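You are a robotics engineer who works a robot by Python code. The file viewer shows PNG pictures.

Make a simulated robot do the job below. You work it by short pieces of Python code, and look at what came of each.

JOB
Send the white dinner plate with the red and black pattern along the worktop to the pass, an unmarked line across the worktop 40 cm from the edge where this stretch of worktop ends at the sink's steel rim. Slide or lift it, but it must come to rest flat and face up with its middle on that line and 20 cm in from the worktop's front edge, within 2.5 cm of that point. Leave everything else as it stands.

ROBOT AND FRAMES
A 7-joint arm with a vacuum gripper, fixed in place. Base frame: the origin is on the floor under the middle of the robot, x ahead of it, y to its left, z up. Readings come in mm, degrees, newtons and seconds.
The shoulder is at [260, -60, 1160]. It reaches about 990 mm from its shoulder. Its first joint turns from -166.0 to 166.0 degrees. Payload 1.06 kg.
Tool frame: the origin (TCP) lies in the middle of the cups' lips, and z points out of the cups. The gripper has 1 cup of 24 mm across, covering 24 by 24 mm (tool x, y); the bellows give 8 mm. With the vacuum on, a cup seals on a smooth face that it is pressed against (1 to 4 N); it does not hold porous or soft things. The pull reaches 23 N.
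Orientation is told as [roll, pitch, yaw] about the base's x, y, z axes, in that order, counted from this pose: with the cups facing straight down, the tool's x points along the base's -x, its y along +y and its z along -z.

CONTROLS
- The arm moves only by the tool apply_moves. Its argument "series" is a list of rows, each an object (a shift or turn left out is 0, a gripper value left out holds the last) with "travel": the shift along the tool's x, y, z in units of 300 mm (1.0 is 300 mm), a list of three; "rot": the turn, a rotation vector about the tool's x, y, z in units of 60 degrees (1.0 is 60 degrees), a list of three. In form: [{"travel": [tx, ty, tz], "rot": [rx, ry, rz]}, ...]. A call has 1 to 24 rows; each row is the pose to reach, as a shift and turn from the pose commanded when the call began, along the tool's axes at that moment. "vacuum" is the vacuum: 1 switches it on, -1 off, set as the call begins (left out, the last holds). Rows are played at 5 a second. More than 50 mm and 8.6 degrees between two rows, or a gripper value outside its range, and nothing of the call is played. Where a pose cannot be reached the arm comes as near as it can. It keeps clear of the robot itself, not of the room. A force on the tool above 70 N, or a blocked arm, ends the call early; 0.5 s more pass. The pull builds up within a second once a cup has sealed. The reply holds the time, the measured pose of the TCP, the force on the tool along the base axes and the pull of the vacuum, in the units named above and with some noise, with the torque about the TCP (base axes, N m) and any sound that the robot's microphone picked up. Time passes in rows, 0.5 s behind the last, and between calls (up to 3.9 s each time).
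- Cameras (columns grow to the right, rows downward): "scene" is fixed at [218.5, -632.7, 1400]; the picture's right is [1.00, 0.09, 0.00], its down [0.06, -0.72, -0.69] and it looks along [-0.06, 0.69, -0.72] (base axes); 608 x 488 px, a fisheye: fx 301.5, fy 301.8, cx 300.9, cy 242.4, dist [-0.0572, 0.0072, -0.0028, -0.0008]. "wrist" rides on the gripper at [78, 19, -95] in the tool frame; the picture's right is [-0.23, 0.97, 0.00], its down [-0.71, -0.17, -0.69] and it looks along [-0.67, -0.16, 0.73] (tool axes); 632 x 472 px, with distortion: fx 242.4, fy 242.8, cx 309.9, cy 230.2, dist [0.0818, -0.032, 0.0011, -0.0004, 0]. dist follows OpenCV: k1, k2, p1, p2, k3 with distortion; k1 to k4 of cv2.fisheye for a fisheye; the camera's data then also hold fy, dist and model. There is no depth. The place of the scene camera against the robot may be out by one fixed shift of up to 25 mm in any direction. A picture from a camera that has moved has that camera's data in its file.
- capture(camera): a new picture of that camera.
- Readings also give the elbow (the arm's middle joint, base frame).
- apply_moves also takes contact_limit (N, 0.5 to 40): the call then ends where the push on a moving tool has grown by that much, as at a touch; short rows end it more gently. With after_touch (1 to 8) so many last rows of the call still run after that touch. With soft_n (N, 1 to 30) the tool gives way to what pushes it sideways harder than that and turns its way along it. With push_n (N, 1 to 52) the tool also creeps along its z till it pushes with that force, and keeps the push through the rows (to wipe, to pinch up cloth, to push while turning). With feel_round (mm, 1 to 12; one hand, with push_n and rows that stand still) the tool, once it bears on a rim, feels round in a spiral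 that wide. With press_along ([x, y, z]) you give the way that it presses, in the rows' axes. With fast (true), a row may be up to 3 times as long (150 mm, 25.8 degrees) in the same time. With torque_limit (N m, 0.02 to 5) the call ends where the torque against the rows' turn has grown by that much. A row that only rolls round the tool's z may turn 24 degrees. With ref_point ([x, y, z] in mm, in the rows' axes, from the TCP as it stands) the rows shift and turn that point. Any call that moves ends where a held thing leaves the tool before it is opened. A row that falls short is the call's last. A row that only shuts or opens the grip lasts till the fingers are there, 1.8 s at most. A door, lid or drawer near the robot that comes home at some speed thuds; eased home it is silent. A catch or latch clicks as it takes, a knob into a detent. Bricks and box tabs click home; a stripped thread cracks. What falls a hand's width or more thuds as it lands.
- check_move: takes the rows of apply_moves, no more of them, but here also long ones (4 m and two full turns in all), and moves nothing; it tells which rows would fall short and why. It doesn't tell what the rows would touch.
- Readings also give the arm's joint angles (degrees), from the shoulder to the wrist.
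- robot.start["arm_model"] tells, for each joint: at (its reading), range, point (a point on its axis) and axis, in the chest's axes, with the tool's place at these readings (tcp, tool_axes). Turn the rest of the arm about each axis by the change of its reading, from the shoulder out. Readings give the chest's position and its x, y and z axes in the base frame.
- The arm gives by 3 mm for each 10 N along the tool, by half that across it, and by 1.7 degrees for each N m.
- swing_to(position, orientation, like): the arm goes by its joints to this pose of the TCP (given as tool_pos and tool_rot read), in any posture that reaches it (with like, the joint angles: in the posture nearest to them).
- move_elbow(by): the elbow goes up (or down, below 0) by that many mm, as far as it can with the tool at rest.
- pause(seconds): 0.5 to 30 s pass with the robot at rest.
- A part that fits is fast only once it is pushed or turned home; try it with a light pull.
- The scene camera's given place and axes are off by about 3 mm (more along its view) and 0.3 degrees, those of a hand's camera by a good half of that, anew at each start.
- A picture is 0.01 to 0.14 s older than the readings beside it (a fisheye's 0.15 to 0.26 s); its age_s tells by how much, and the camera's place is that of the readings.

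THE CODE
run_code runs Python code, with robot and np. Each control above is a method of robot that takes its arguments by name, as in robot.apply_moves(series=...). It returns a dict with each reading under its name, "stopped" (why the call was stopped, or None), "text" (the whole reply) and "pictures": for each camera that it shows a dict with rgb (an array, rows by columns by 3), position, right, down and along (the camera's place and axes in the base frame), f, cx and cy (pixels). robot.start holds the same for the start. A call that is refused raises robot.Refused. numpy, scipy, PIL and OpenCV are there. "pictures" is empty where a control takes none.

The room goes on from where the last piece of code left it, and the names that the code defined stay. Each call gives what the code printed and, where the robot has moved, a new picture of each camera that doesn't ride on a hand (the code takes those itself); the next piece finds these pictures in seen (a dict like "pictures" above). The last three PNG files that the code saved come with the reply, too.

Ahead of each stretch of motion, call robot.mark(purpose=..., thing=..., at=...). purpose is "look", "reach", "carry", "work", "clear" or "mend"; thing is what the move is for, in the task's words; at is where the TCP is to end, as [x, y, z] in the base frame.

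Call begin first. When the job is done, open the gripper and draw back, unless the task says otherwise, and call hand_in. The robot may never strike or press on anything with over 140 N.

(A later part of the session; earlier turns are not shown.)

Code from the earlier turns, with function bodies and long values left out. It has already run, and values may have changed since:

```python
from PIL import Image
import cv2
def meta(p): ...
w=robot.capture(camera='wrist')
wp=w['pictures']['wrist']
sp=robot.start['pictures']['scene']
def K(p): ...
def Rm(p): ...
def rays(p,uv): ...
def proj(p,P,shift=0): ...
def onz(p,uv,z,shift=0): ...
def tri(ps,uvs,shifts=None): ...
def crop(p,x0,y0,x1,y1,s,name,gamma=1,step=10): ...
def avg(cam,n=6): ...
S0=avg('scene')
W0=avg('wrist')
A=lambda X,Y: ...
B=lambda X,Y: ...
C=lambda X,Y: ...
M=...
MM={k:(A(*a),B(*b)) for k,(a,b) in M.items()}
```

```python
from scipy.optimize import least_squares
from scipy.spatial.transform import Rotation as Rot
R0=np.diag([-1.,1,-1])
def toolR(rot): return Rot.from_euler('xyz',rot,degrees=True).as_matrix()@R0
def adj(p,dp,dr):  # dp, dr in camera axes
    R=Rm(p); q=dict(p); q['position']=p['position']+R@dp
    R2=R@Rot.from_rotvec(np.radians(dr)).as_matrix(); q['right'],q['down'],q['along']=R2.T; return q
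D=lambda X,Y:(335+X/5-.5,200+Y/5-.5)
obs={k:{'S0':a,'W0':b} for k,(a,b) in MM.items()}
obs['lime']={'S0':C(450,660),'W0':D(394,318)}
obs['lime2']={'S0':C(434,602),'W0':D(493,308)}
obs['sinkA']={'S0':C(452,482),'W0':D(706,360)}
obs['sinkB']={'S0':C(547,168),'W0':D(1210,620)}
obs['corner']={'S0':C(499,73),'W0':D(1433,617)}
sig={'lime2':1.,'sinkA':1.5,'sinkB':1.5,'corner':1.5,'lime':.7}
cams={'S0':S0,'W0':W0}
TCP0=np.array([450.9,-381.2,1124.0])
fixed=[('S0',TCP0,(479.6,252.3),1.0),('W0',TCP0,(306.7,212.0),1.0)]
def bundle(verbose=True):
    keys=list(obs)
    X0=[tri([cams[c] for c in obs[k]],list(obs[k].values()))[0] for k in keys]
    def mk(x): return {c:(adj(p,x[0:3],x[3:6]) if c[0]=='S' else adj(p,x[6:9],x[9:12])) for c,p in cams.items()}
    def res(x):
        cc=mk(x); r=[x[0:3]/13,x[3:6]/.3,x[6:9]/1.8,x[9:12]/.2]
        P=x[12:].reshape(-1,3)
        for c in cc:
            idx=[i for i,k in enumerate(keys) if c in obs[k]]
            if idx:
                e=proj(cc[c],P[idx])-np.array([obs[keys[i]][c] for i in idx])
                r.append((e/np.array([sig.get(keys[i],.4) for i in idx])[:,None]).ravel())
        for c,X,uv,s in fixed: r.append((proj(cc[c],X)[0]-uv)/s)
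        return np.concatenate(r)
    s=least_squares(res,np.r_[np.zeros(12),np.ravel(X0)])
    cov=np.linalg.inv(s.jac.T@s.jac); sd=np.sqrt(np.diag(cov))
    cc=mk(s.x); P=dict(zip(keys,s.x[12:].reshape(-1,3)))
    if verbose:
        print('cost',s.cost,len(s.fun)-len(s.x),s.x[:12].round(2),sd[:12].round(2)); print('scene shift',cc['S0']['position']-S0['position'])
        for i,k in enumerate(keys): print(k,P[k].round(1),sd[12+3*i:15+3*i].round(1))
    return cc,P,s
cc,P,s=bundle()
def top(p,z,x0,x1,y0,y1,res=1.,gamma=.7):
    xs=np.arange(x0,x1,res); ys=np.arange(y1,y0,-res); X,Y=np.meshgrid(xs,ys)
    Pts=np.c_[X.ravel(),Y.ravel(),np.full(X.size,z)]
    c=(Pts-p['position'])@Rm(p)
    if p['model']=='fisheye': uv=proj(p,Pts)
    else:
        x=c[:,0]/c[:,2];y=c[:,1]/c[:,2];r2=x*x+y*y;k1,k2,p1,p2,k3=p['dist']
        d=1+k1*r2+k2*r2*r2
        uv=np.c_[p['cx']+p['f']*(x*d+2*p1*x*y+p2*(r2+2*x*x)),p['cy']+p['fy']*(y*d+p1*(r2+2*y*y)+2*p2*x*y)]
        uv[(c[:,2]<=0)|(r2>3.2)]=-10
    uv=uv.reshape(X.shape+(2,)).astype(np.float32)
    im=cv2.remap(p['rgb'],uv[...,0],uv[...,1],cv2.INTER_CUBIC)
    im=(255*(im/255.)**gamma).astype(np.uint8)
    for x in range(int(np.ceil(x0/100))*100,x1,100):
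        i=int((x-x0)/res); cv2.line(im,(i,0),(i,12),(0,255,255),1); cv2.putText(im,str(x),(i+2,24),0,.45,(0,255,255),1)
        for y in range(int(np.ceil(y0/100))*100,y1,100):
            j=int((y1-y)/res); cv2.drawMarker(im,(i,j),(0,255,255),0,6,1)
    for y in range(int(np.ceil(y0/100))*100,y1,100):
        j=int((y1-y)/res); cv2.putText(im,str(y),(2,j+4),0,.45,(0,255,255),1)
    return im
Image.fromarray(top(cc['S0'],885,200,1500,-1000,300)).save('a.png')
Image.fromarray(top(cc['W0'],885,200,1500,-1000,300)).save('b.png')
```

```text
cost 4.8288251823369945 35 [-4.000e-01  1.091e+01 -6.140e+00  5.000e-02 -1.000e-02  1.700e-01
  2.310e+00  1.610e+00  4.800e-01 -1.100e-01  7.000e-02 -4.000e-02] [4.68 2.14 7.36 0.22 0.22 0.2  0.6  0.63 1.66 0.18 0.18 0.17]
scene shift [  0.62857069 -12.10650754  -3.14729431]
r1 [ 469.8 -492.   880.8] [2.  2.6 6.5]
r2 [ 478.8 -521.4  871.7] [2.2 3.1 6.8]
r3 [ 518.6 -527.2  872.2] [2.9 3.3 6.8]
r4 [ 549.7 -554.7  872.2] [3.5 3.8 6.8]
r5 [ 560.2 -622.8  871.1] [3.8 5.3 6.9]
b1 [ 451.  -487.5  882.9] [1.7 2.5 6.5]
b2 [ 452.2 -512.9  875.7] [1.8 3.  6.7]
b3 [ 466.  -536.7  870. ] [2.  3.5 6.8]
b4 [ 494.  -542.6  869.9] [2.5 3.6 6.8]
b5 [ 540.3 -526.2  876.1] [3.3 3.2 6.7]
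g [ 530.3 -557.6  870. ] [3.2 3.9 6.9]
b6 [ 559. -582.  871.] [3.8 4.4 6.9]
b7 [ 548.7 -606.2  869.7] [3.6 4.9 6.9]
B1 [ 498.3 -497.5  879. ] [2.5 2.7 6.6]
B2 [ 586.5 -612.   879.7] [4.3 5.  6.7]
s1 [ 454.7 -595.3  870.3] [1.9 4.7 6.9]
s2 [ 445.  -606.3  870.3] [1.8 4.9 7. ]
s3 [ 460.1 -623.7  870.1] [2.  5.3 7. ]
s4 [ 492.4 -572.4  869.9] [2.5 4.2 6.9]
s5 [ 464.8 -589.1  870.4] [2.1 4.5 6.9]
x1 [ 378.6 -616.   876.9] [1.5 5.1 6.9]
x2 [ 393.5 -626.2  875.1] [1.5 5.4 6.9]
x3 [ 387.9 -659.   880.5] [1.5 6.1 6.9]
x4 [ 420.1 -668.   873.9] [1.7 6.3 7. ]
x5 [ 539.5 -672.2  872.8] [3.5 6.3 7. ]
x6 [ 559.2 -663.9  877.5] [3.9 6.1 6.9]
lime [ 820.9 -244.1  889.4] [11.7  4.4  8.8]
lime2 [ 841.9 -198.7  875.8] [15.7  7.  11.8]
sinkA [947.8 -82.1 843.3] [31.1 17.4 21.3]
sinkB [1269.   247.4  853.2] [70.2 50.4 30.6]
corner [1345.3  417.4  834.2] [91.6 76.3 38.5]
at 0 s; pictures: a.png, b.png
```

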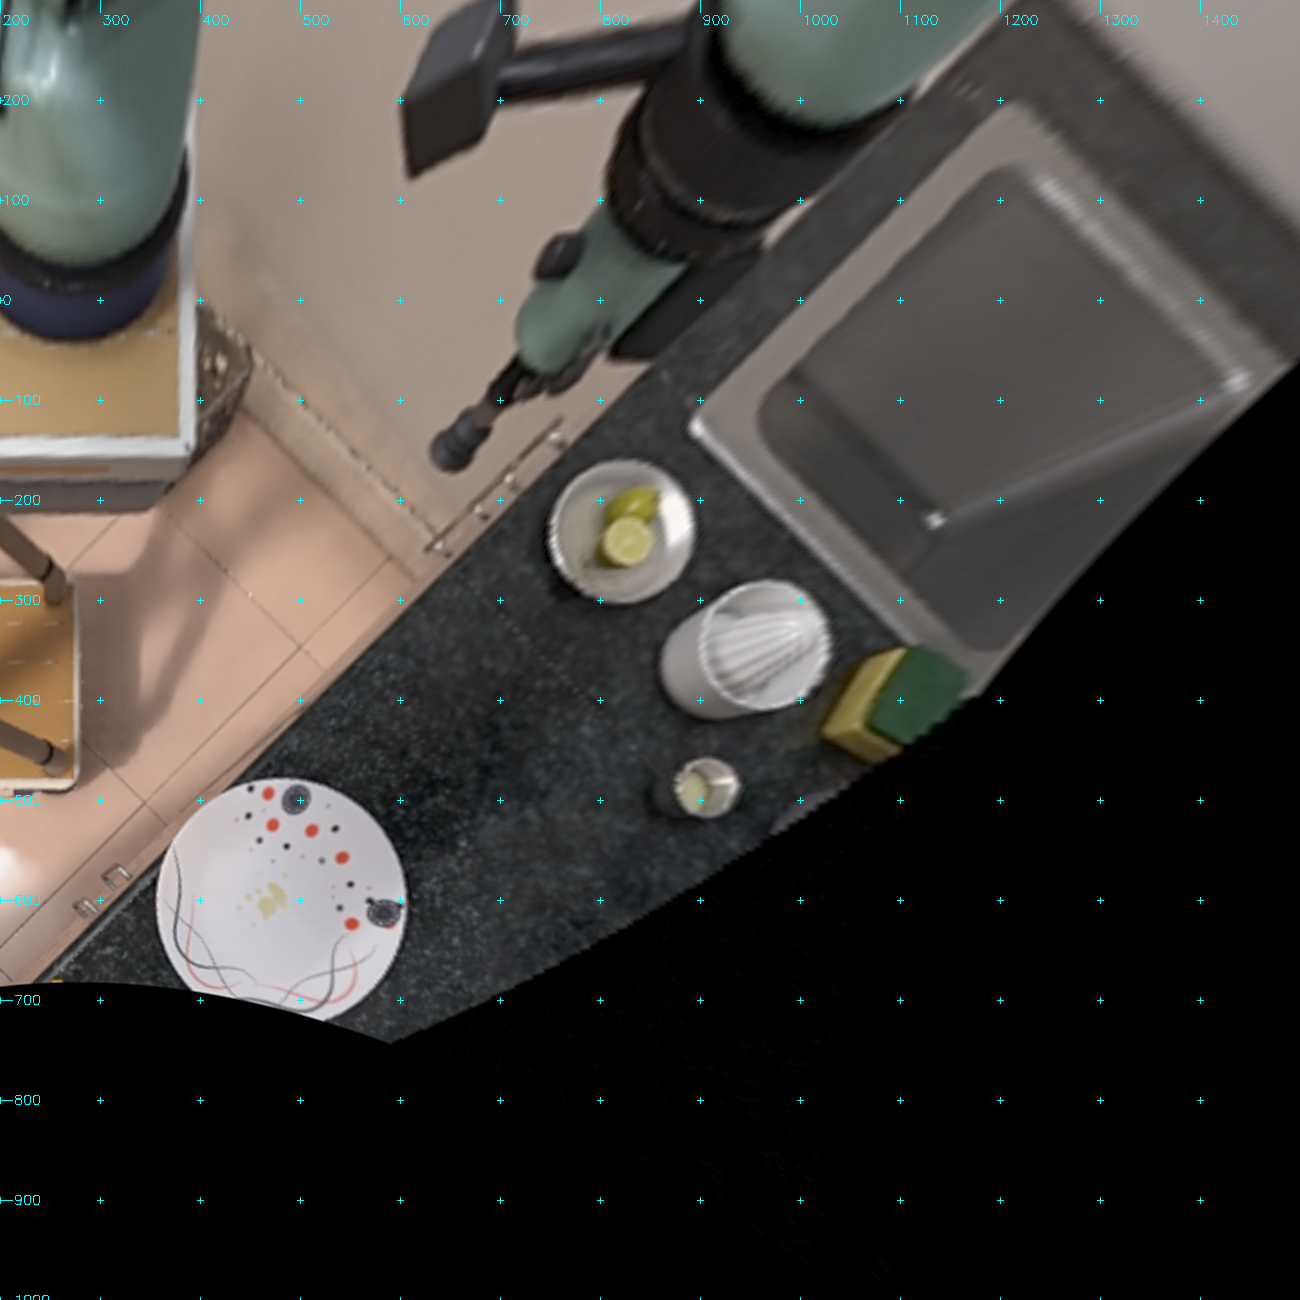

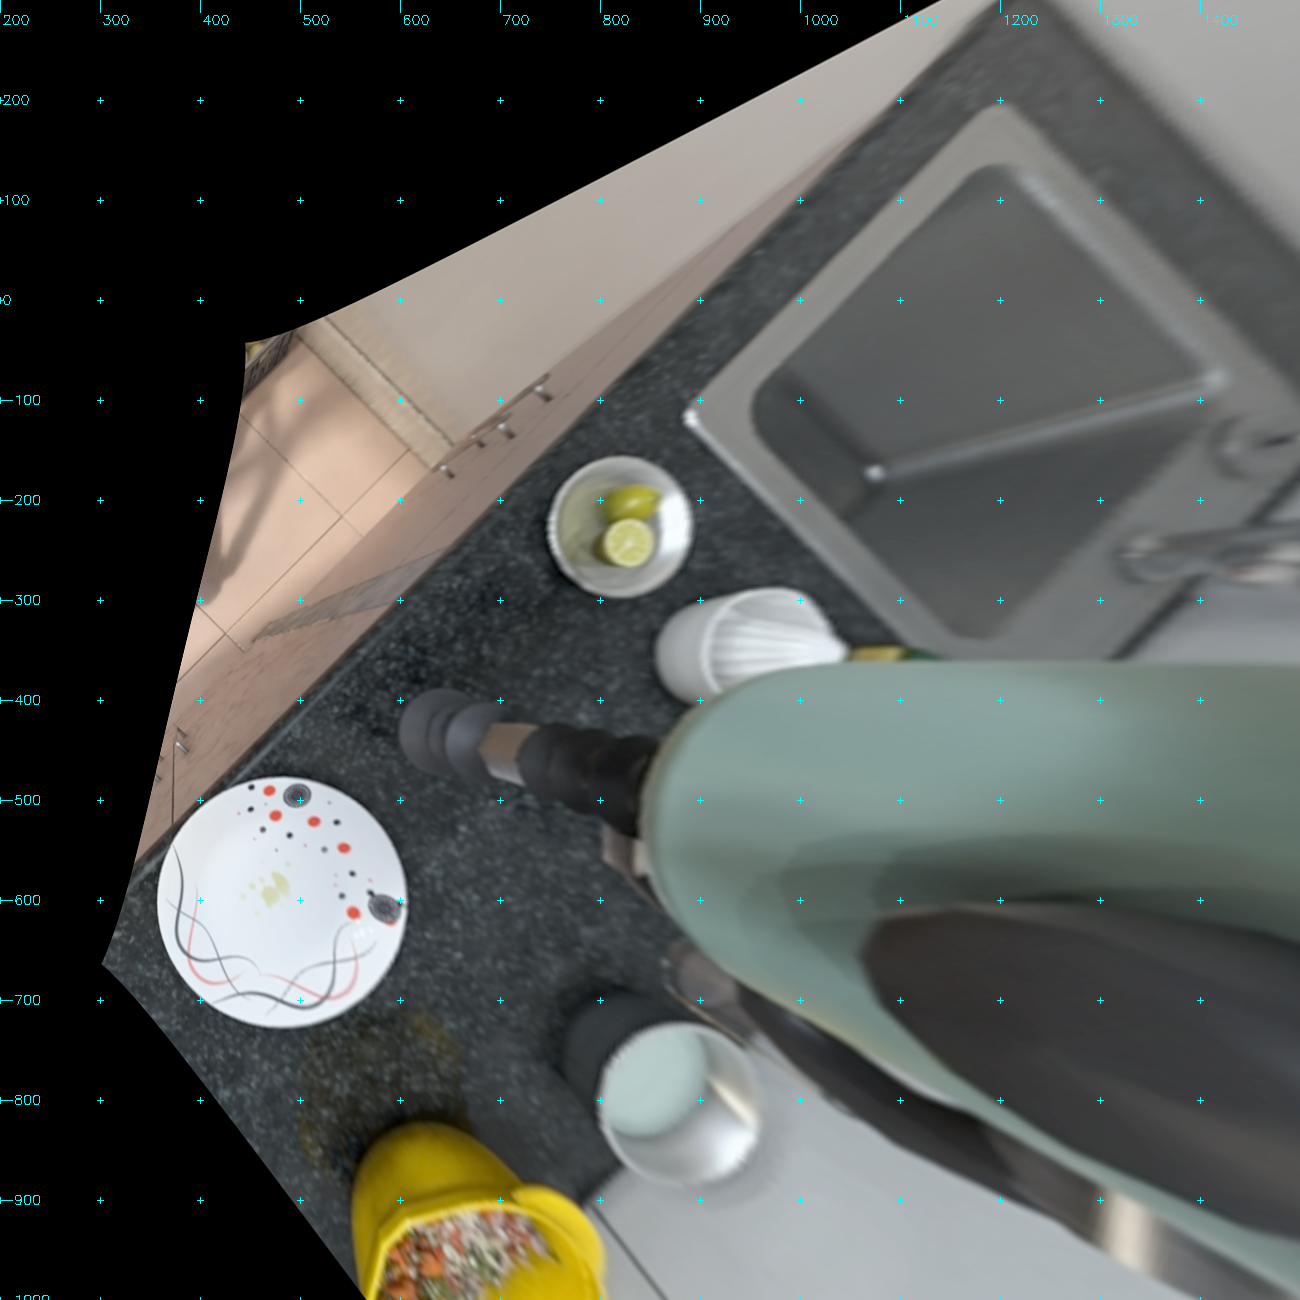

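```python
from scipy.ndimage import map_coordinates, gaussian_filter
def gray(p): return p['rgb'].astype(float).mean(2)
def edge_pts(p,Pts,Nrm,half=4,sign=0,ch=None,mins=3):
    """Pts: 3D guesses, Nrm: 3D normals. subpixel edges in the picture along projected normal"""
    g=gray(p) if ch is None else ch(p['rgb'].astype(float))
    uv=proj(p,Pts); 
    T=np.cross(Nrm,[0,0,1.]); t=proj(p,Pts+T)-uv; n0=proj(p,Pts+Nrm)-uv
    n=np.c_[t[:,1],-t[:,0]]; n/=np.linalg.norm(n,axis=1)[:,None]; n*=np.sign((n*n0).sum(1))[:,None]
    out=[]; ss=np.arange(-half,half+.01,.1); H,W=g.shape
    for a,b in zip(uv,n):
        q=a+ss[:,None]*b
        if q[:,0].min()<1 or q[:,1].min()<1 or q[:,0].max()>W-2 or q[:,1].max()>H-2: continue
        tt=np.array([-b[1],b[0]])
        v=np.mean([map_coordinates(g,[q[:,1]+k*tt[1],q[:,0]+k*tt[0]],order=1) for k in(-1,0,1)],0)
        d=np.gradient(gaussian_filter(v,6),.1); d=np.abs(d) if sign==0 else d*sign
        i=d.argmax()
        if 3<i<len(ss)-4 and d[i]>mins: out.append(q[i])
    return np.array(out)
def circ(c,r,z,n=90):
    a=np.linspace(0,2*np.pi,n,endpoint=False); N=np.c_[np.cos(a),np.sin(a),0*a]
    return np.array([c[0],c[1],z])+r*N,N
rim={}
for c in('S0','W0'):
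    Pp,N=circ((482,-602),125,885); rim[c]=edge_pts(cc[c],Pp,N,5,-1)
def fitrim(cc,rim,x0=(482,-602,885,125)):
    def r(x): return np.concatenate([np.linalg.norm(onz(cc[c],rim[c],x[2])[:,:2]-x[:2],axis=1)-x[3] for c in rim])
    s=least_squares(r,x0,loss='soft_l1',f_scale=.5); return s.x,np.std(s.fun)
print(fitrim(cc,rim))
zt=862
def linepts(a,b,z,n=40):
    a=np.r_[a,z];b=np.r_[b,z];d=(b-a)/np.linalg.norm(b-a)
    return a+np.linspace(0,1,n)[:,None]*(b-a),np.tile([d[1],-d[0],0],(n,1))
E={}
# found at z=885 in the top views
E['front','S0']=edge_pts(cc['S0'],*linepts((460,-462),(840,-85),885),4,-1)
E['front','W0']=edge_pts(cc['W0'],*linepts((460,-458),(1000,90),885),5,-1)
E['sink','S0']=edge_pts(cc['S0'],*linepts((905,-145),(1090,-335),885),3,-1)
E['sink','W0']=edge_pts(cc['W0'],*linepts((900,-137),(1095,-335),885),3,-1)
def fitline(Q):
    m=Q.mean(0); u,s,vt=np.linalg.svd(Q-m); d=vt[0]*np.sign(vt[0][0]); return m,d,s[1]/np.sqrt(len(Q))
for zt in(855,862,870):
  for c in('S0','W0'):
    mf,df,ef=fitline(onz(cc[c],E['front',c],zt)[:,:2]); ms,ds,es=fitline(onz(cc[c],E['sink',c],zt+1)[:,:2])
    t=np.linalg.solve(np.c_[df,-ds],ms-mf); O=mf+t[0]*df; nin=np.array([df[1],-df[0]])
    print(zt,c,len(E['front',c]),len(E['sink',c]),np.degrees(np.arctan2(df[1],df[0])).round(2),np.degrees(np.arctan2(ds[1],ds[0])).round(2),round(ef,2),round(es,2),O.round(1),(O-400*df+200*nin).round(1))
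```

```text
(array([ 481.73185976, -602.92426573,  883.51826896,  125.25030102]), np.float64(0.27068497574609657))
855 S0 40 40 44.99 -44.58 0.3 0.28 [871.7 -45.2] [ 730.2 -469.4]
855 W0 37 40 46.54 -45.12 3.46 0.24 [873.9 -45.1] [ 743.9 -473. ]
862 S0 40 40 44.99 -44.58 0.3 0.28 [863.3 -53. ] [ 721.8 -477.2]
862 W0 37 40 46.54 -45.12 3.39 0.24 [864.3 -51.2] [ 734.3 -479.1]
870 S0 40 40 44.99 -44.58 0.3 0.28 [853.6 -61.8] [ 712.1 -486.1]
870 W0 37 40 46.54 -45.12 3.31 0.23 [853.4 -58.2] [ 723.4 -486.1]
at 0 s; pictures: none, as the robot has not moved
```

```python
cmd=TCP0.copy(); Rc=toolR([0,0.05,0])
def rows_for(pts):
    return [{'travel':[float(v) for v in Rc.T@(np.array(p)-cmd)/300],'rot':[0,0,0]} for p in pts]
def ease(n): 
    t=np.arange(1,n+1)/n; return (1-np.cos(np.pi*t))/2
def bez(Pc,n):
    Pc=np.array(Pc,float); t=np.linspace(0,1,400)
    from scipy.special import comb
    m=len(Pc)-1; Q=sum(comb(m,i)*((1-t)**(m-i)*t**i)[:,None]*Pc[i] for i in range(m+1))
    L=np.r_[0,np.cumsum(np.linalg.norm(np.diff(Q,axis=0),axis=1))]
    return np.array([np.interp(ease(n)*L[-1],L,Q[:,k]) for k in range(3)]).T
goal=np.array([481.7,-602.9,925.])
pts=bez([cmd,[481.7,-602.9,1050],goal],12)
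print(np.linalg.norm(np.diff(np.r_[[cmd],pts],axis=0),axis=1).round())
print(robot.check_move(series=rows_for(list(pts)+[[482,-603,865],[482,-603,900],[722,-477,900],[722,-477,860]]))['text'])
robot.mark(purpose='reach',thing='white dinner plate with the red and black pattern',at=goal.tolist())
r=robot.apply_moves(series=rows_for(pts)); cmd=goal.copy(); print(r['text'])
W1=avg('wrist'); S1=avg('scene'); print(meta(W1)); T1=np.array(r['tool_pos'])
Image.fromarray(W1['rgb']).resize((1264,944),Image.LANCZOS).save('a.png')
crop(S1,375,300,540,488,7,'b.png',gamma=.8)
```

```text
[ 5. 16. 25. 33. 39. 41. 41. 38. 33. 25. 16.  5.]
every row is in reach
time: 3.5
tool_pos: [482.2, -601.2, 924.6]
tool_rot: [0.1, 0.1, 0.0]
force: [0.0, -0.3, 0.8]
wrist_torque: [-0.01, 0.0, 0.02]
pull: 0.0
joint angles: [60.8, 48.9, -0.4, 96.0, 0.5, 35.1, -61.5]
elbow: [423.2, -356.1, 1402.2]
joints allow a turn about the tool's z of: [280.0, -160.0]
chest position: [261.3, -1.7, 1160.1]
chest axes: [[1.0, 0.0, -0.001], [0.0, 1.0, 0.0013], [0.001, -0.0013, 1.0]]
{'position': array([ 404. , -582.9, 1020.8]), 'right': array([0.2361, 0.9718, 0.0021]), 'down': array([ 0.7091, -0.1738,  0.6833]), 'along': array([ 0.6643, -0.1599, -0.7301]), 'f': 242.4, 'cx': 309.9, 'cy': 230.2, 'fy': 242.8, 'dist': array([ 0.0818, -0.032 ,  0.0011, -0.0004,  0.    ]), 'model': 'radial', 'age_s': 0.025}
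at 4 s; pictures: scene, a.png, b.png
```

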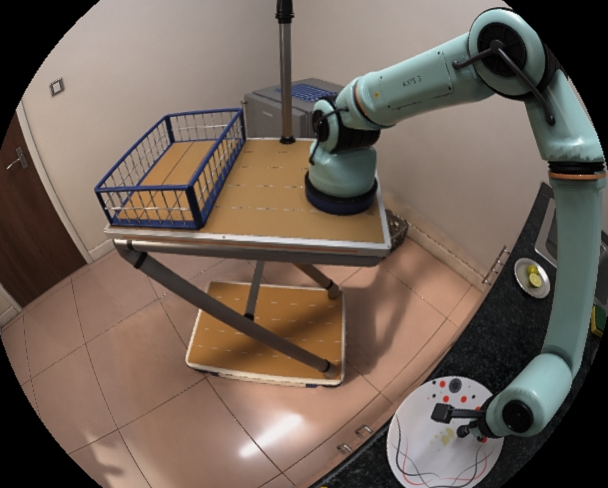

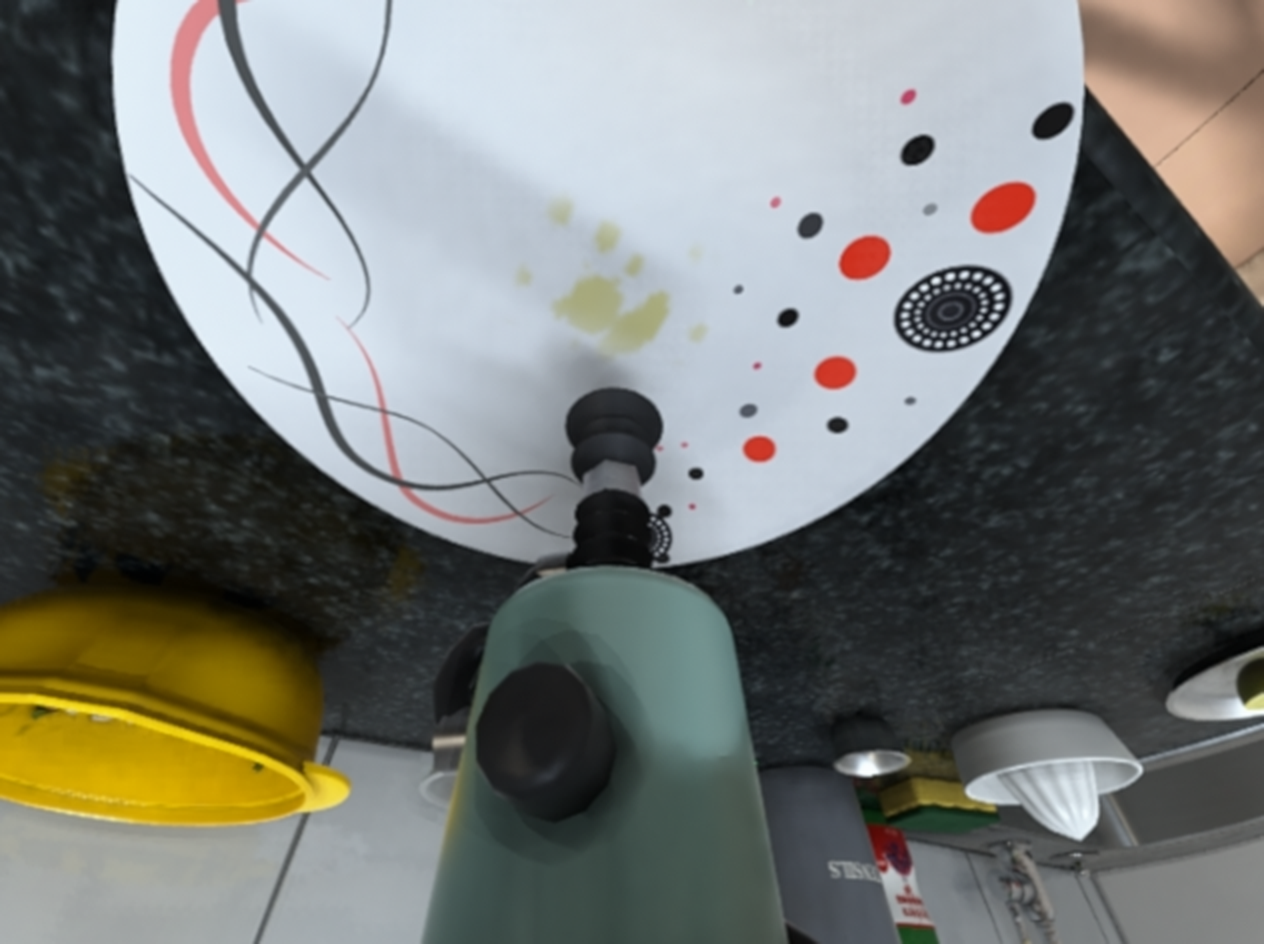

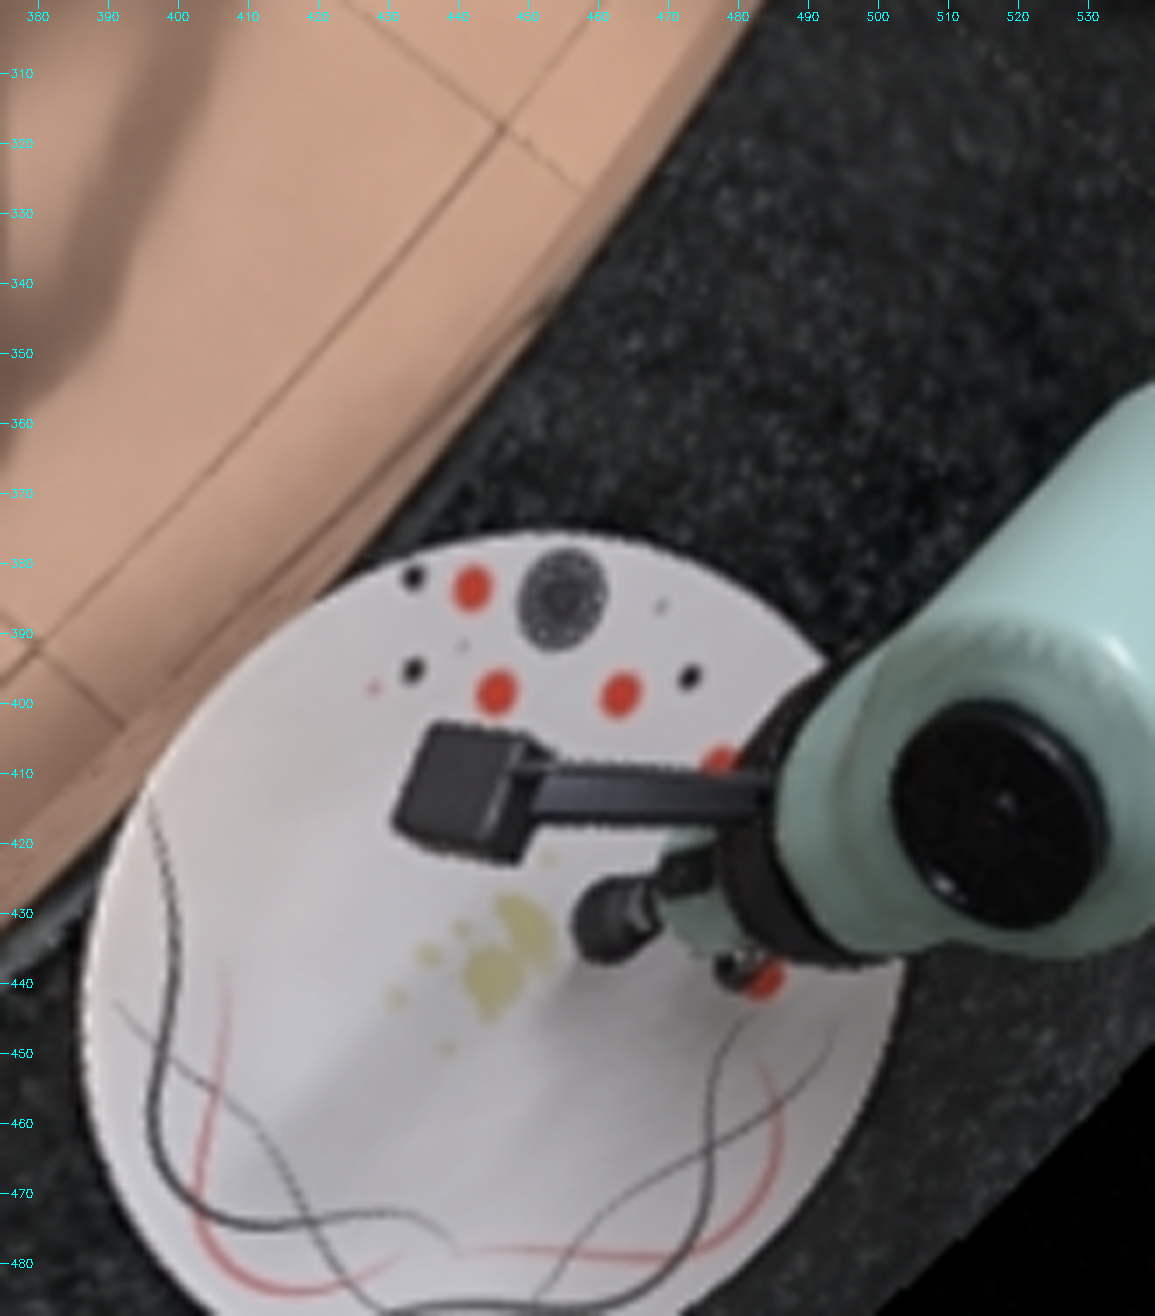

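```python
F=lambda X,Y:(X/2-.5+.25,Y/2-.5+.25)
F=lambda X,Y:((X+.5)/2-.5,(Y+.5)/2-.5)
w1={'r1':(1003,207),'r2':(865,257),'r3':(835,372),'r4':(759,449),'b1':(1052,120),'b2':(918,150),'b3':(810,225),'b4':(788,317),'b5':(837,425),'g':(748,410),'b6':(696,473),'B1':(951,310),
's1':(607,236),'s2':(561,211),'s3':(524,276),'s4':(698,332),'s5':(634,265),'x4':(306,170),'x5':(486,480)}
for k,v in w1.items(): obs[k]['W1']=F(*v)
cams['W1']=W1; cams['S1']=S1
fixed.append(('S1',T1,(375+604/7-.5,300+925/7-.5),1.0))
cc,P,s=bundle()
Pp,N=circ((482,-603),125,884,180); rim['W1']=edge_pts(cc['W1'],Pp,N,9,-1,mins=20)
x,e=fitrim(cc,rim); print(x,e)
for c in rim: print(c,np.median(np.linalg.norm(onz(cc[c],rim[c],x[2])[:,:2]-x[:2],axis=1)))
ims=[top(cc[c],862,450,1200,-850,0,1.,.55) for c in('S0','W0','W1')]
for n,im in zip('abc',ims): Image.fromarray(im).save(n+'.png')
```

```text
cost 8.236586084174611 75 [-1.34 10.92 -8.43  0.03 -0.    0.12  2.27  1.59  0.4  -0.18  0.16 -0.09] [1.87 1.93 2.33 0.2  0.21 0.15 0.49 0.55 1.44 0.12 0.08 0.12]
scene shift [ -0.1677221  -13.77735113  -1.5117328 ]
r1 [ 471.  -492.5  879.1] [1.1 0.6 1.4]
r2 [ 480.2 -522.1  869.8] [1.1 0.6 1.5]
r3 [ 520.2 -528.   870. ] [1.2 0.6 1.5]
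r4 [ 551.9 -555.9  869.9] [1.3 0.6 1.5]
r5 [ 562.5 -624.3  868.8] [1.5 1.  2. ]
b1 [ 452.3 -488.2  881. ] [1.  0.6 1.3]
b2 [ 453.5 -513.7  873.6] [1.  0.6 1.4]
b3 [ 467.5 -537.8  867.5] [1.1 0.6 1.5]
b4 [ 495.7 -543.7  867.5] [1.1 0.6 1.5]
b5 [ 542.4 -527.1  873.9] [1.2 0.6 1.4]
g [ 532.3 -558.8  867.4] [1.2 0.6 1.5]
b6 [ 561.3 -583.3  868.6] [1.3 0.6 1.6]
b7 [ 550.8 -607.6  867.4] [1.4 1.  2. ]
B1 [ 499.9 -498.1  877.4] [1.1 0.6 1.4]
B2 [ 589.  -613.4  877.4] [1.6 1.  2. ]
s1 [ 455.9 -596.6  867.9] [1.1 0.6 1.8]
s2 [ 446.3 -607.8  867.9] [1.1 0.6 1.8]
s3 [ 461.5 -625.3  867.6] [1.1 0.7 1.9]
s4 [ 494.  -573.8  867.2] [1.2 0.5 1.6]
s5 [ 466.1 -590.5  867.8] [1.1 0.6 1.7]
x1 [ 379.5 -617.7  874.6] [1. 1. 2.]
x2 [ 394.5 -627.9  872.7] [1.1 1.  2. ]
x3 [ 388.9 -661.   878.2] [1.1 1.1 2. ]
x4 [ 421.3 -669.7  871.4] [1. 1. 2.]
x5 [ 541.7 -674.1  870.5] [1.4 0.9 1.8]
x6 [ 561.5 -665.8  875.2] [1.5 1.1 2. ]
lime [ 826.  -242.   886.5] [8.2 3.3 6.5]
lime2 [ 847.5 -195.9  872.5] [13.   5.9 10. ]
sinkA [955.9 -77.  838.9] [29.4 16.4 20.3]
sinkB [1283.9  259.6  848.1] [68.9 49.5 30.2]
corner [1361.5  432.8  828.8] [91.1 75.9 38.4]
[ 483.41628527 -604.0879456   881.25932736  126.08413685] 1.0929210977275396
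S0 126.01199891884062
W0 126.1392690143328
W1 125.96199742382454
at 4 s; pictures: a.png, b.png, c.png
```

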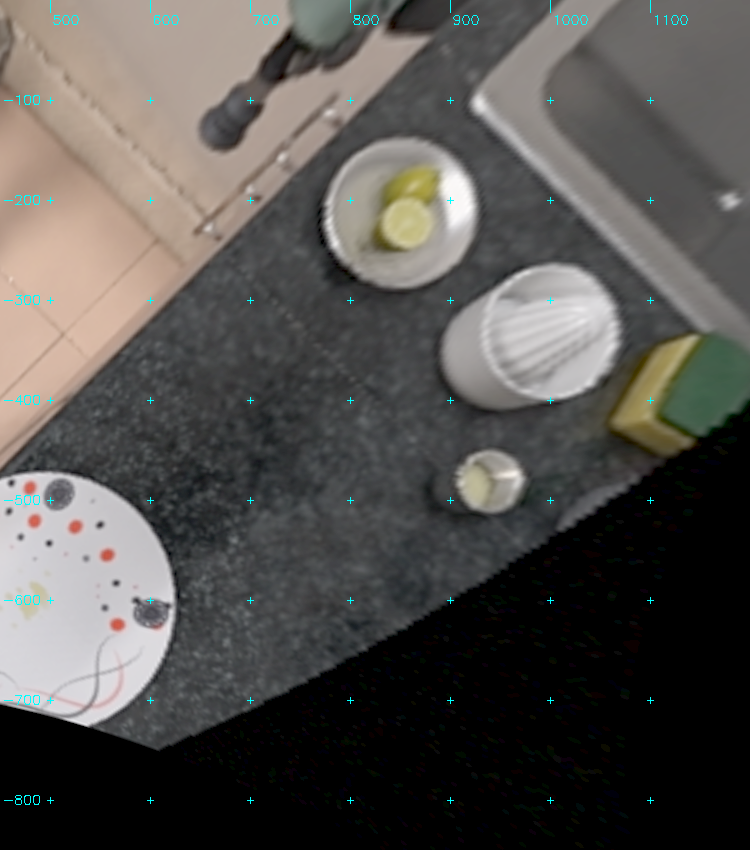

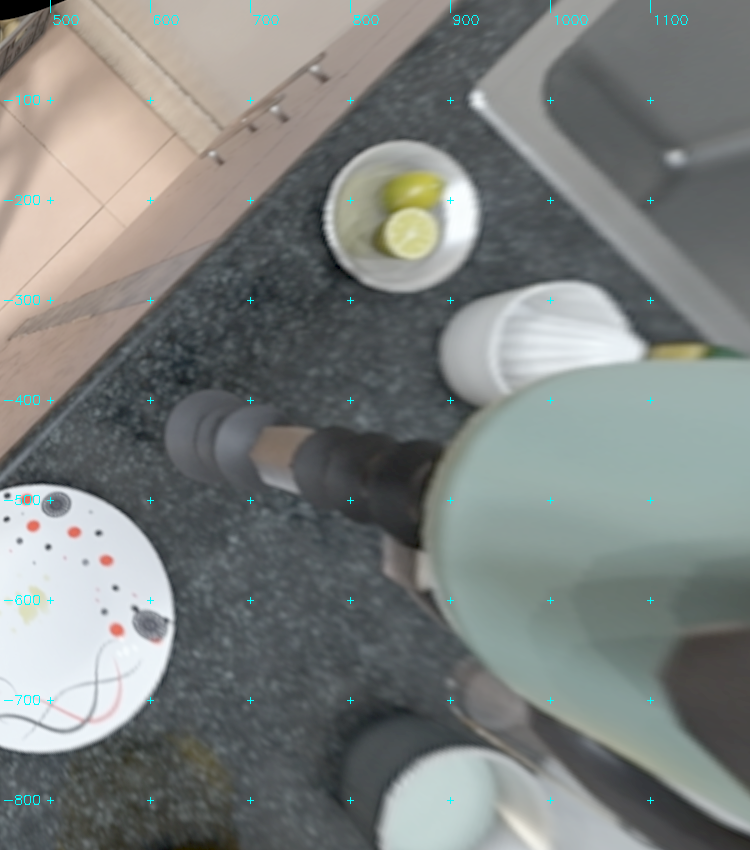

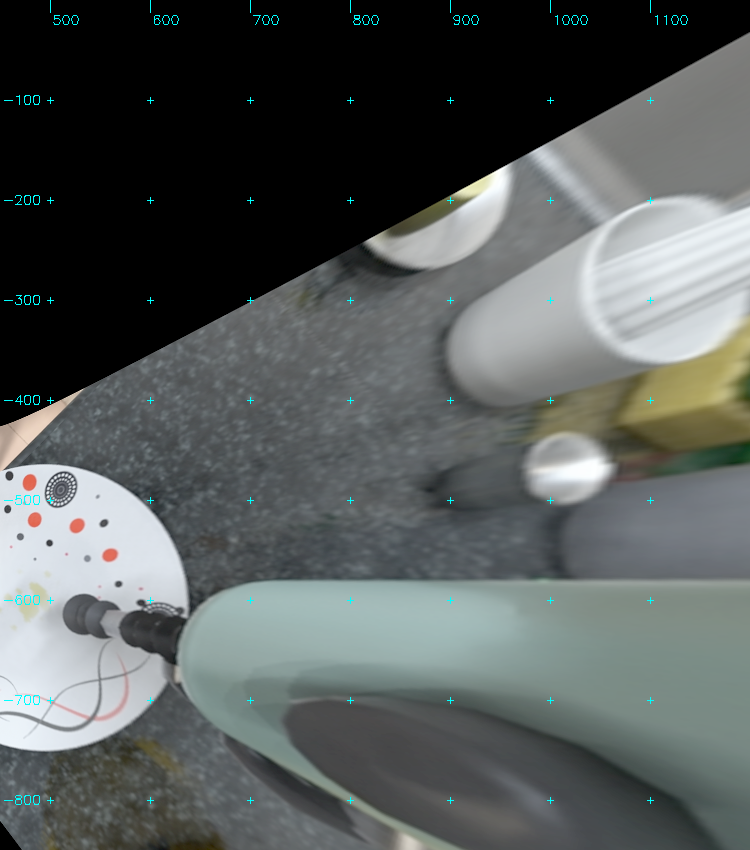

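```python
def patch(p,z,x0,x1,y0,y1):
    xs=np.arange(x0,x1,1.); ys=np.arange(y0,y1,1.); X,Y=np.meshgrid(xs,ys)
    uv=proj(p,np.c_[X.ravel(),Y.ravel(),np.full(X.size,z)])
    g=map_coordinates(gray(p),[uv[:,1],uv[:,0]],order=1).reshape(X.shape)
    g=gaussian_filter(g,1.5)-gaussian_filter(g,8); return (g-g.mean())/g.std()
for z in range(854,871,2):
    print(z,[round(float((patch(cc[a],z,*b)*patch(cc[c],z,*b)).mean()),2) for a,c,b in[('W0','W1',(640,720,-570,-500)),('S0','W1',(620,720,-540,-400)),('S0','W0',(640,760,-660,-520)),('W0','W1',(420,600,-800,-760))]])
E['front','W0']=edge_pts(cc['W0'],*linepts((560,-358),(1000,90),885),4,-1,ch=lambda a:(a[...,0]-a[...,2])*3+a.mean(2)*.5)
for zt in(860,862,864):
  for c in('S0','W0'):
    mf,df,ef=fitline(onz(cc[c],E['front',c],zt-1)[:,:2]); ms,ds,es=fitline(onz(cc[c],E['sink',c],zt+1)[:,:2])
    t=np.linalg.solve(np.c_[df,-ds],ms-mf); O=mf+t[0]*df; nin=np.array([df[1],-df[0]])
    print(zt,c,len(E['front',c]),len(E['sink',c]),np.degrees(np.arctan2(df[1],df[0])).round(2),np.degrees(np.arctan2(ds[1],ds[0])).round(2),round(ef,2),round(es,2),O.round(1),(O-400*df+200*nin).round(1))
```

```text
854 [-0.05, -0.02, 0.3, 0.67]
856 [0.04, 0.1, 0.54, 0.85]
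858 [0.38, 0.27, 0.78, 0.86]
860 [0.75, 0.51, 0.93, 0.84]
862 [0.91, 0.82, 0.93, 0.8]
864 [0.69, 0.84, 0.79, 0.73]
866 [0.28, 0.65, 0.55, 0.66]
868 [-0.01, 0.36, 0.31, 0.56]
870 [-0.12, 0.11, 0.12, 0.45]
860 S0 40 40 45.01 -44.48 0.3 0.28 [867.3 -50.4] [ 726.  -474.7]
860 W0 25 40 45.74 -44.94 0.2 0.24 [868.7 -48.4] [ 732.7 -474.5]
862 S0 40 40 45.01 -44.48 0.3 0.28 [864.9 -52.6] [ 723.6 -476.9]
862 W0 25 40 45.74 -44.94 0.2 0.24 [865.9 -50.2] [ 730.  -476.2]
864 S0 40 40 45.01 -44.48 0.3 0.28 [862.5 -54.8] [ 721.2 -479.1]
864 W0 25 40 45.74 -44.94 0.2 0.24 [863.2 -51.9] [ 727.2 -478. ]
at 4 s; pictures: none, as the robot has not moved
```

```python
PC=np.array([483.4,-604.1]); TGT=np.array([725.,-476.5])
robot.mark(purpose='reach',thing='white dinner plate with the red and black pattern',at=[483.4,-604.1,866.])
zs=[915,900,885,877,873,870,868,866,864,862,860]
pts=[[483.0 if i else 482.4,-605.2 if i else -604.,z] for i,z in enumerate(zs)]
r=robot.apply_moves(series=rows_for(pts),vacuum=1,contact_limit=4); print(r['text'])
W2=robot.capture(camera='wrist')['pictures']['wrist']
Image.fromarray(W2['rgb']).resize((1264,944),Image.LANCZOS).save('a.png')
```

```text
time: 7.0
tool_pos: [482.8, -603.5, 867.0]
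tool_rot: [0.2, 0.1, 0.0]
force: [-0.1, 0.2, -0.4]
wrist_torque: [0.02, -0.03, -0.01]
pull: 22.8
joint angles: [61.0, 55.5, -0.2, 93.9, 0.2, 30.7, -61.3]
elbow: [437.9, -377.6, 1361.3]
joints allow a turn about the tool's z of: [280.0, -160.0]
chest position: [260.5, -0.9, 1159.8]
chest axes: [[1.0, 0.0, -0.0008], [0.0, 1.0, 0.0008], [0.0008, -0.0008, 1.0]]
stopped in row 9: the force on the tool changed by as much as was asked; the commanded pose now lies on the row's line, as far along as the tool got
at 7 s; pictures: scene, a.png
```

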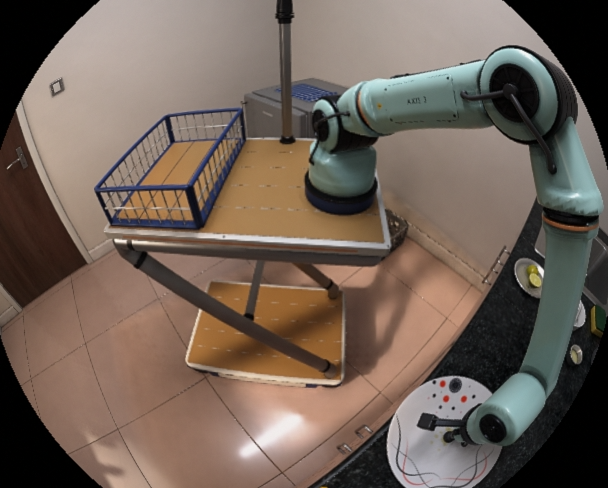

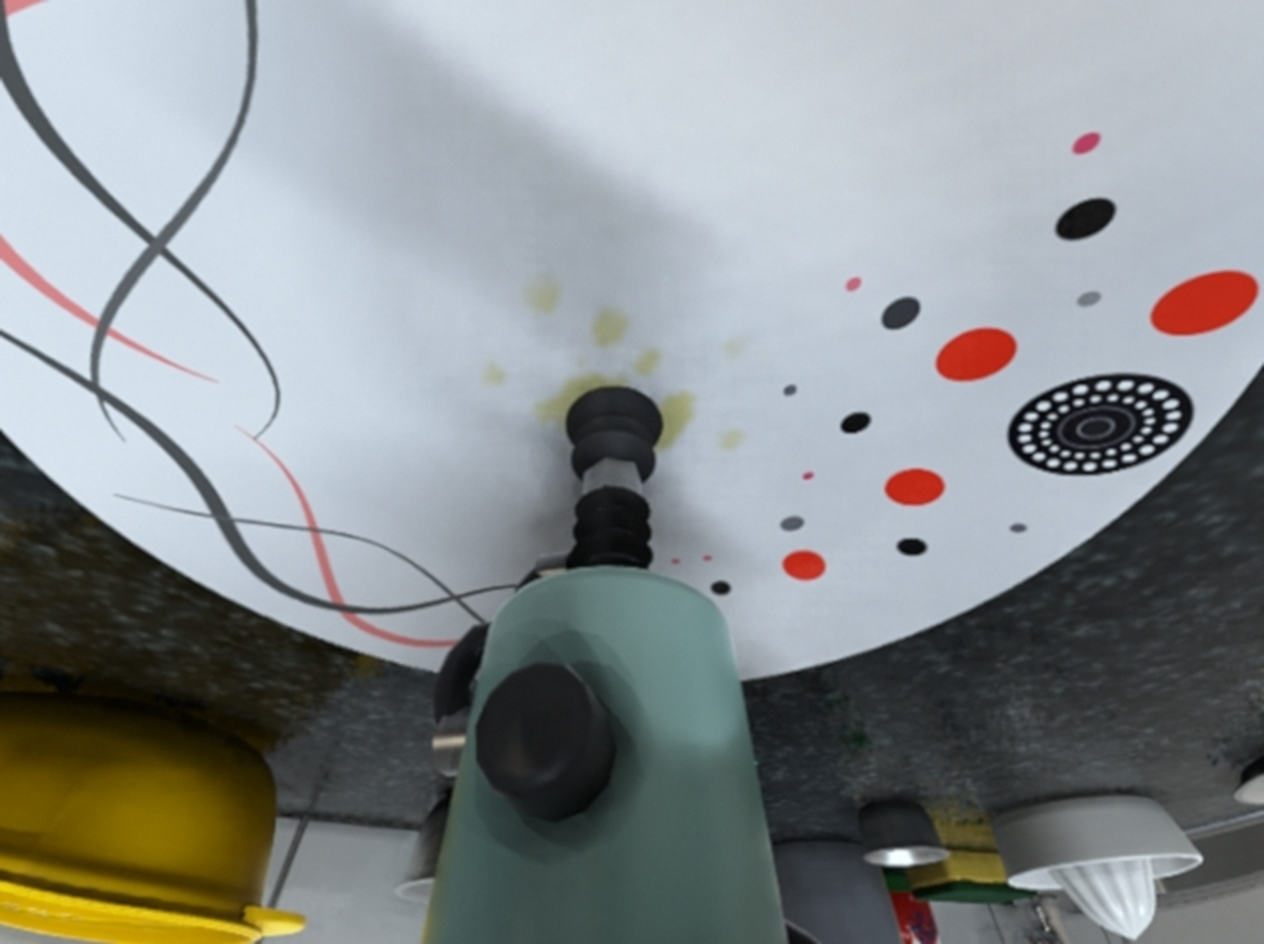

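```python
Tg=np.array(r['tool_pos']); cmd=np.array([483.0,-605.2,866.5])
d=TGT-PC
end=np.r_[cmd[:2]+d,882.]
n=18; t=np.arange(1,n+1)/n
sm=lambda u:(lambda v:v*v*(3-2*v))(np.clip(u,0,1))
h=sm((t-.15)/.85)
z=cmd[2]+26*sm(t/.3)-(cmd[2]+26-end[2])*sm((t-.7)/.3)
pts=np.c_[cmd[0]+h*d[0],cmd[1]+h*d[1],z]
print(pts.round(1))
robot.mark(purpose='carry',thing='white dinner plate with the red and black pattern',at=[725.,-476.5,867.])
r=robot.apply_moves(series=rows_for(pts)); print(r['text']); 
if r['stopped'] is None: cmd=end.copy()
T3=np.array(r['tool_pos'])
W3=avg('wrist',4); S3=avg('scene',4)
Image.fromarray(W3['rgb']).resize((1264,944),Image.LANCZOS).save('a.png')
crop(S3,440,220,608,440,5,'b.png',gamma=.7)
```

```text
[[ 483.  -605.2  868.8]
 [ 483.  -605.2  874.6]
 [ 483.3 -605.1  881.7]
 [ 487.9 -602.6  888.2]
 [ 497.7 -597.4  892.1]
 [ 511.9 -590.   892.5]
 [ 529.5 -580.6  892.5]
 [ 549.9 -569.9  892.5]
 [ 572.2 -558.1  892.5]
 [ 595.5 -545.8  892.5]
 [ 619.2 -533.3  892.5]
 [ 642.3 -521.1  892.5]
 [ 664.1 -509.6  892.3]
 [ 683.7 -499.2  890.7]
 [ 700.4 -490.4  888.1]
 [ 713.3 -483.6  885.3]
 [ 721.6 -479.2  882.9]
 [ 724.6 -477.6  882. ]]
time: 10.8
tool_pos: [724.3, -475.3, 884.2]
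tool_rot: [0.1, 0.1, 0.0]
force: [0.2, -0.6, -2.0]
wrist_torque: [0.05, 0.03, -0.04]
pull: 22.6
joint angles: [34.9, 57.0, -1.2, 86.0, 1.7, 37.1, -36.9]
elbow: [561.2, -268.9, 1351.2]
joints allow a turn about the tool's z of: [240.0, -180.0]
chest position: [260.7, -0.7, 1159.8]
chest axes: [[1.0, 0.0, -0.0009], [0.0, 1.0, 0.0006], [0.0009, -0.0006, 1.0]]
at 11 s; pictures: scene, a.png, b.png
```

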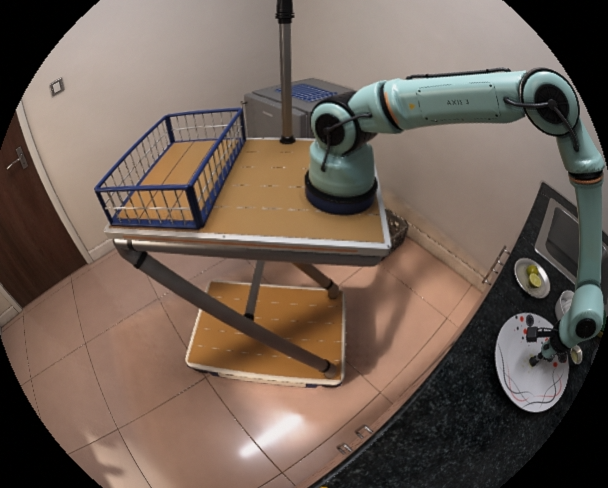

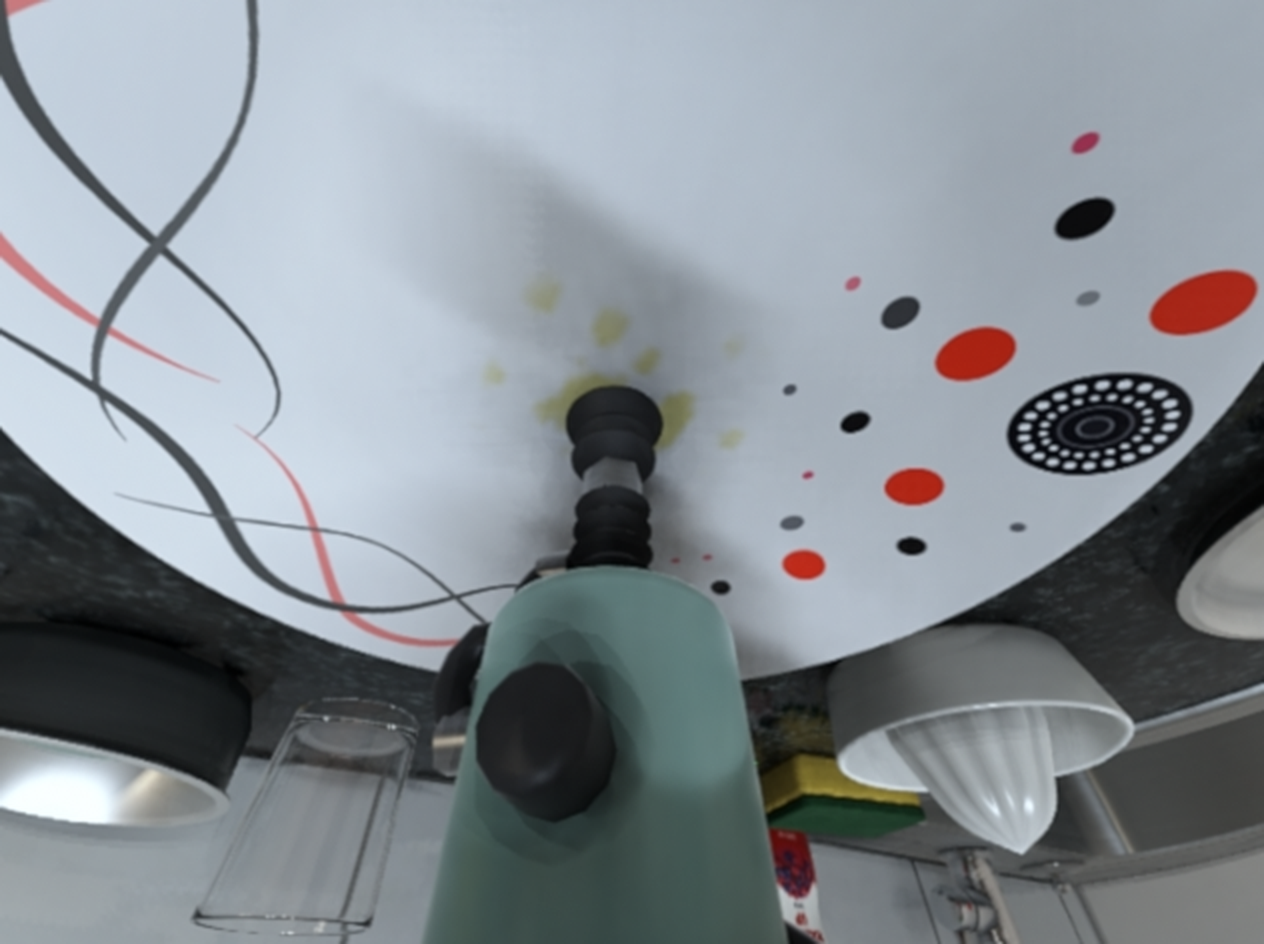

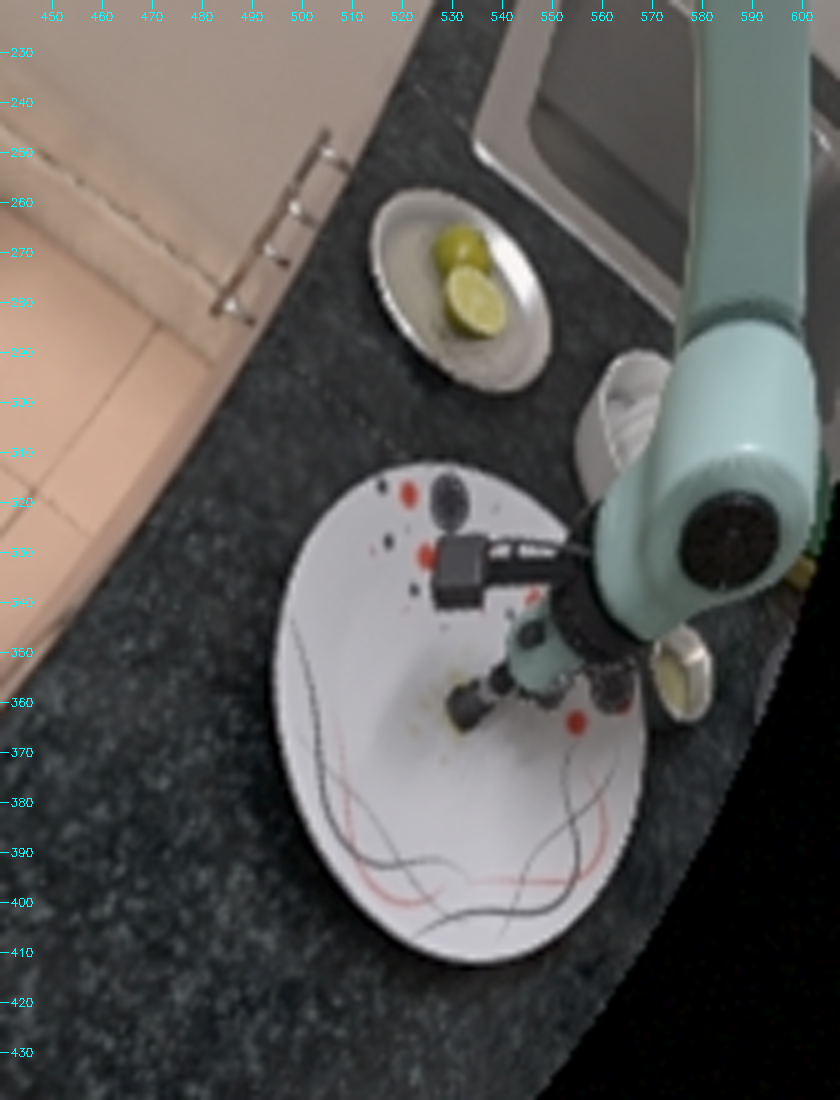

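```python
cams['S3']=S3; cams['W3']=W3
def cam(c):
    x=s.x; return adj(cams[c],x[0:3],x[3:6]) if c[0]=='S' else adj(cams[c],x[6:9],x[9:12])
zr=881.3+T3[2]-867
Pp,N=circ(T3[:2],126,zr,120); e3=edge_pts(cam('S3'),Pp,N,3,-1,mins=25)
Q=onz(cam('S3'),e3,zr)[:,:2]
f=least_squares(lambda x:np.linalg.norm(Q-x[:2],axis=1)-x[2],[725,-476,126],loss='cauchy',f_scale=.5); print(f.x,len(Q))
print('cup in scene',proj(cam('S3'),T3),(440+465/5-.5,220+707/5-.5))
# sink rim seen from close by
pts_,N_=linepts((1010,-198),(1075,-262),863,20)
e=edge_pts(cam('W3'),pts_,N_,5,-1); Qs=onz(cam('W3'),e,863.3)[:,:2]
df=np.array([np.cos(np.radians(45.2)),np.sin(np.radians(45.2))]); nin=np.array([df[1],-df[0]])
print('to sink rim, W3',((Qs-f.x[:2])@df).round(1))
for c in('S0','W0'):
    print(c,'to rim',((onz(cam(c),E['sink',c],863.3)[:,:2]-f.x[:2])@df).mean().round(1),'from front',((f.x[:2]-onz(cam(c),E['front',c],861.5)[:,:2])@nin).mean().round(1))
```

```text
[ 721.15546743 -478.03250843  126.60200414] 106
cup in scene [[533.16620475 360.72952574]] (532.5, 360.9)
to sink rim, W3 [407.1 407.2 407.6 407.3 407.4 407.8 407.5 407.6 407.2 389.7 417.5 391.1]
S0 to rim 404.0 from front 198.7
W0 to rim 404.5 from front 199.2
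at 11 s; pictures: none, as the robot has not moved
```

```python
robot.mark(purpose='carry',thing='white dinner plate with the red and black pattern',at=[727.,-474.5,867.])
xy=cmd[:2]+[2.4,1.6]
pts=[[*(cmd[:2]+[1.2,.8]),878],[*xy,874],[*xy,870.5],[*xy,868],[*xy,866],[*xy,864],[*xy,862],[*xy,860]]
r=robot.apply_moves(series=rows_for(pts),contact_limit=4); print(r['text'])
```

```text
time: 12.9
tool_pos: [726.6, -476.0, 865.3]
tool_rot: [0.1, 0.0, 0.0]
force: [-0.5, 0.6, -2.3]
wrist_torque: [-0.04, 0.01, 0.02]
pull: 23.2
joint angles: [34.8, 59.0, -1.0, 85.0, 1.5, 36.1, -36.6]
elbow: [566.9, -275.0, 1342.2]
joints allow a turn about the tool's z of: [240.0, -180.0]
chest position: [260.6, -0.7, 1159.8]
chest axes: [[1.0, 0.0, -0.0009], [0.0, 1.0, 0.0006], [0.0009, -0.0006, 1.0]]
stopped in row 8: the force on the tool changed by as much as was asked; the commanded pose now lies on the row's line, as far along as the tool got
at 13 s; pictures: scene
```

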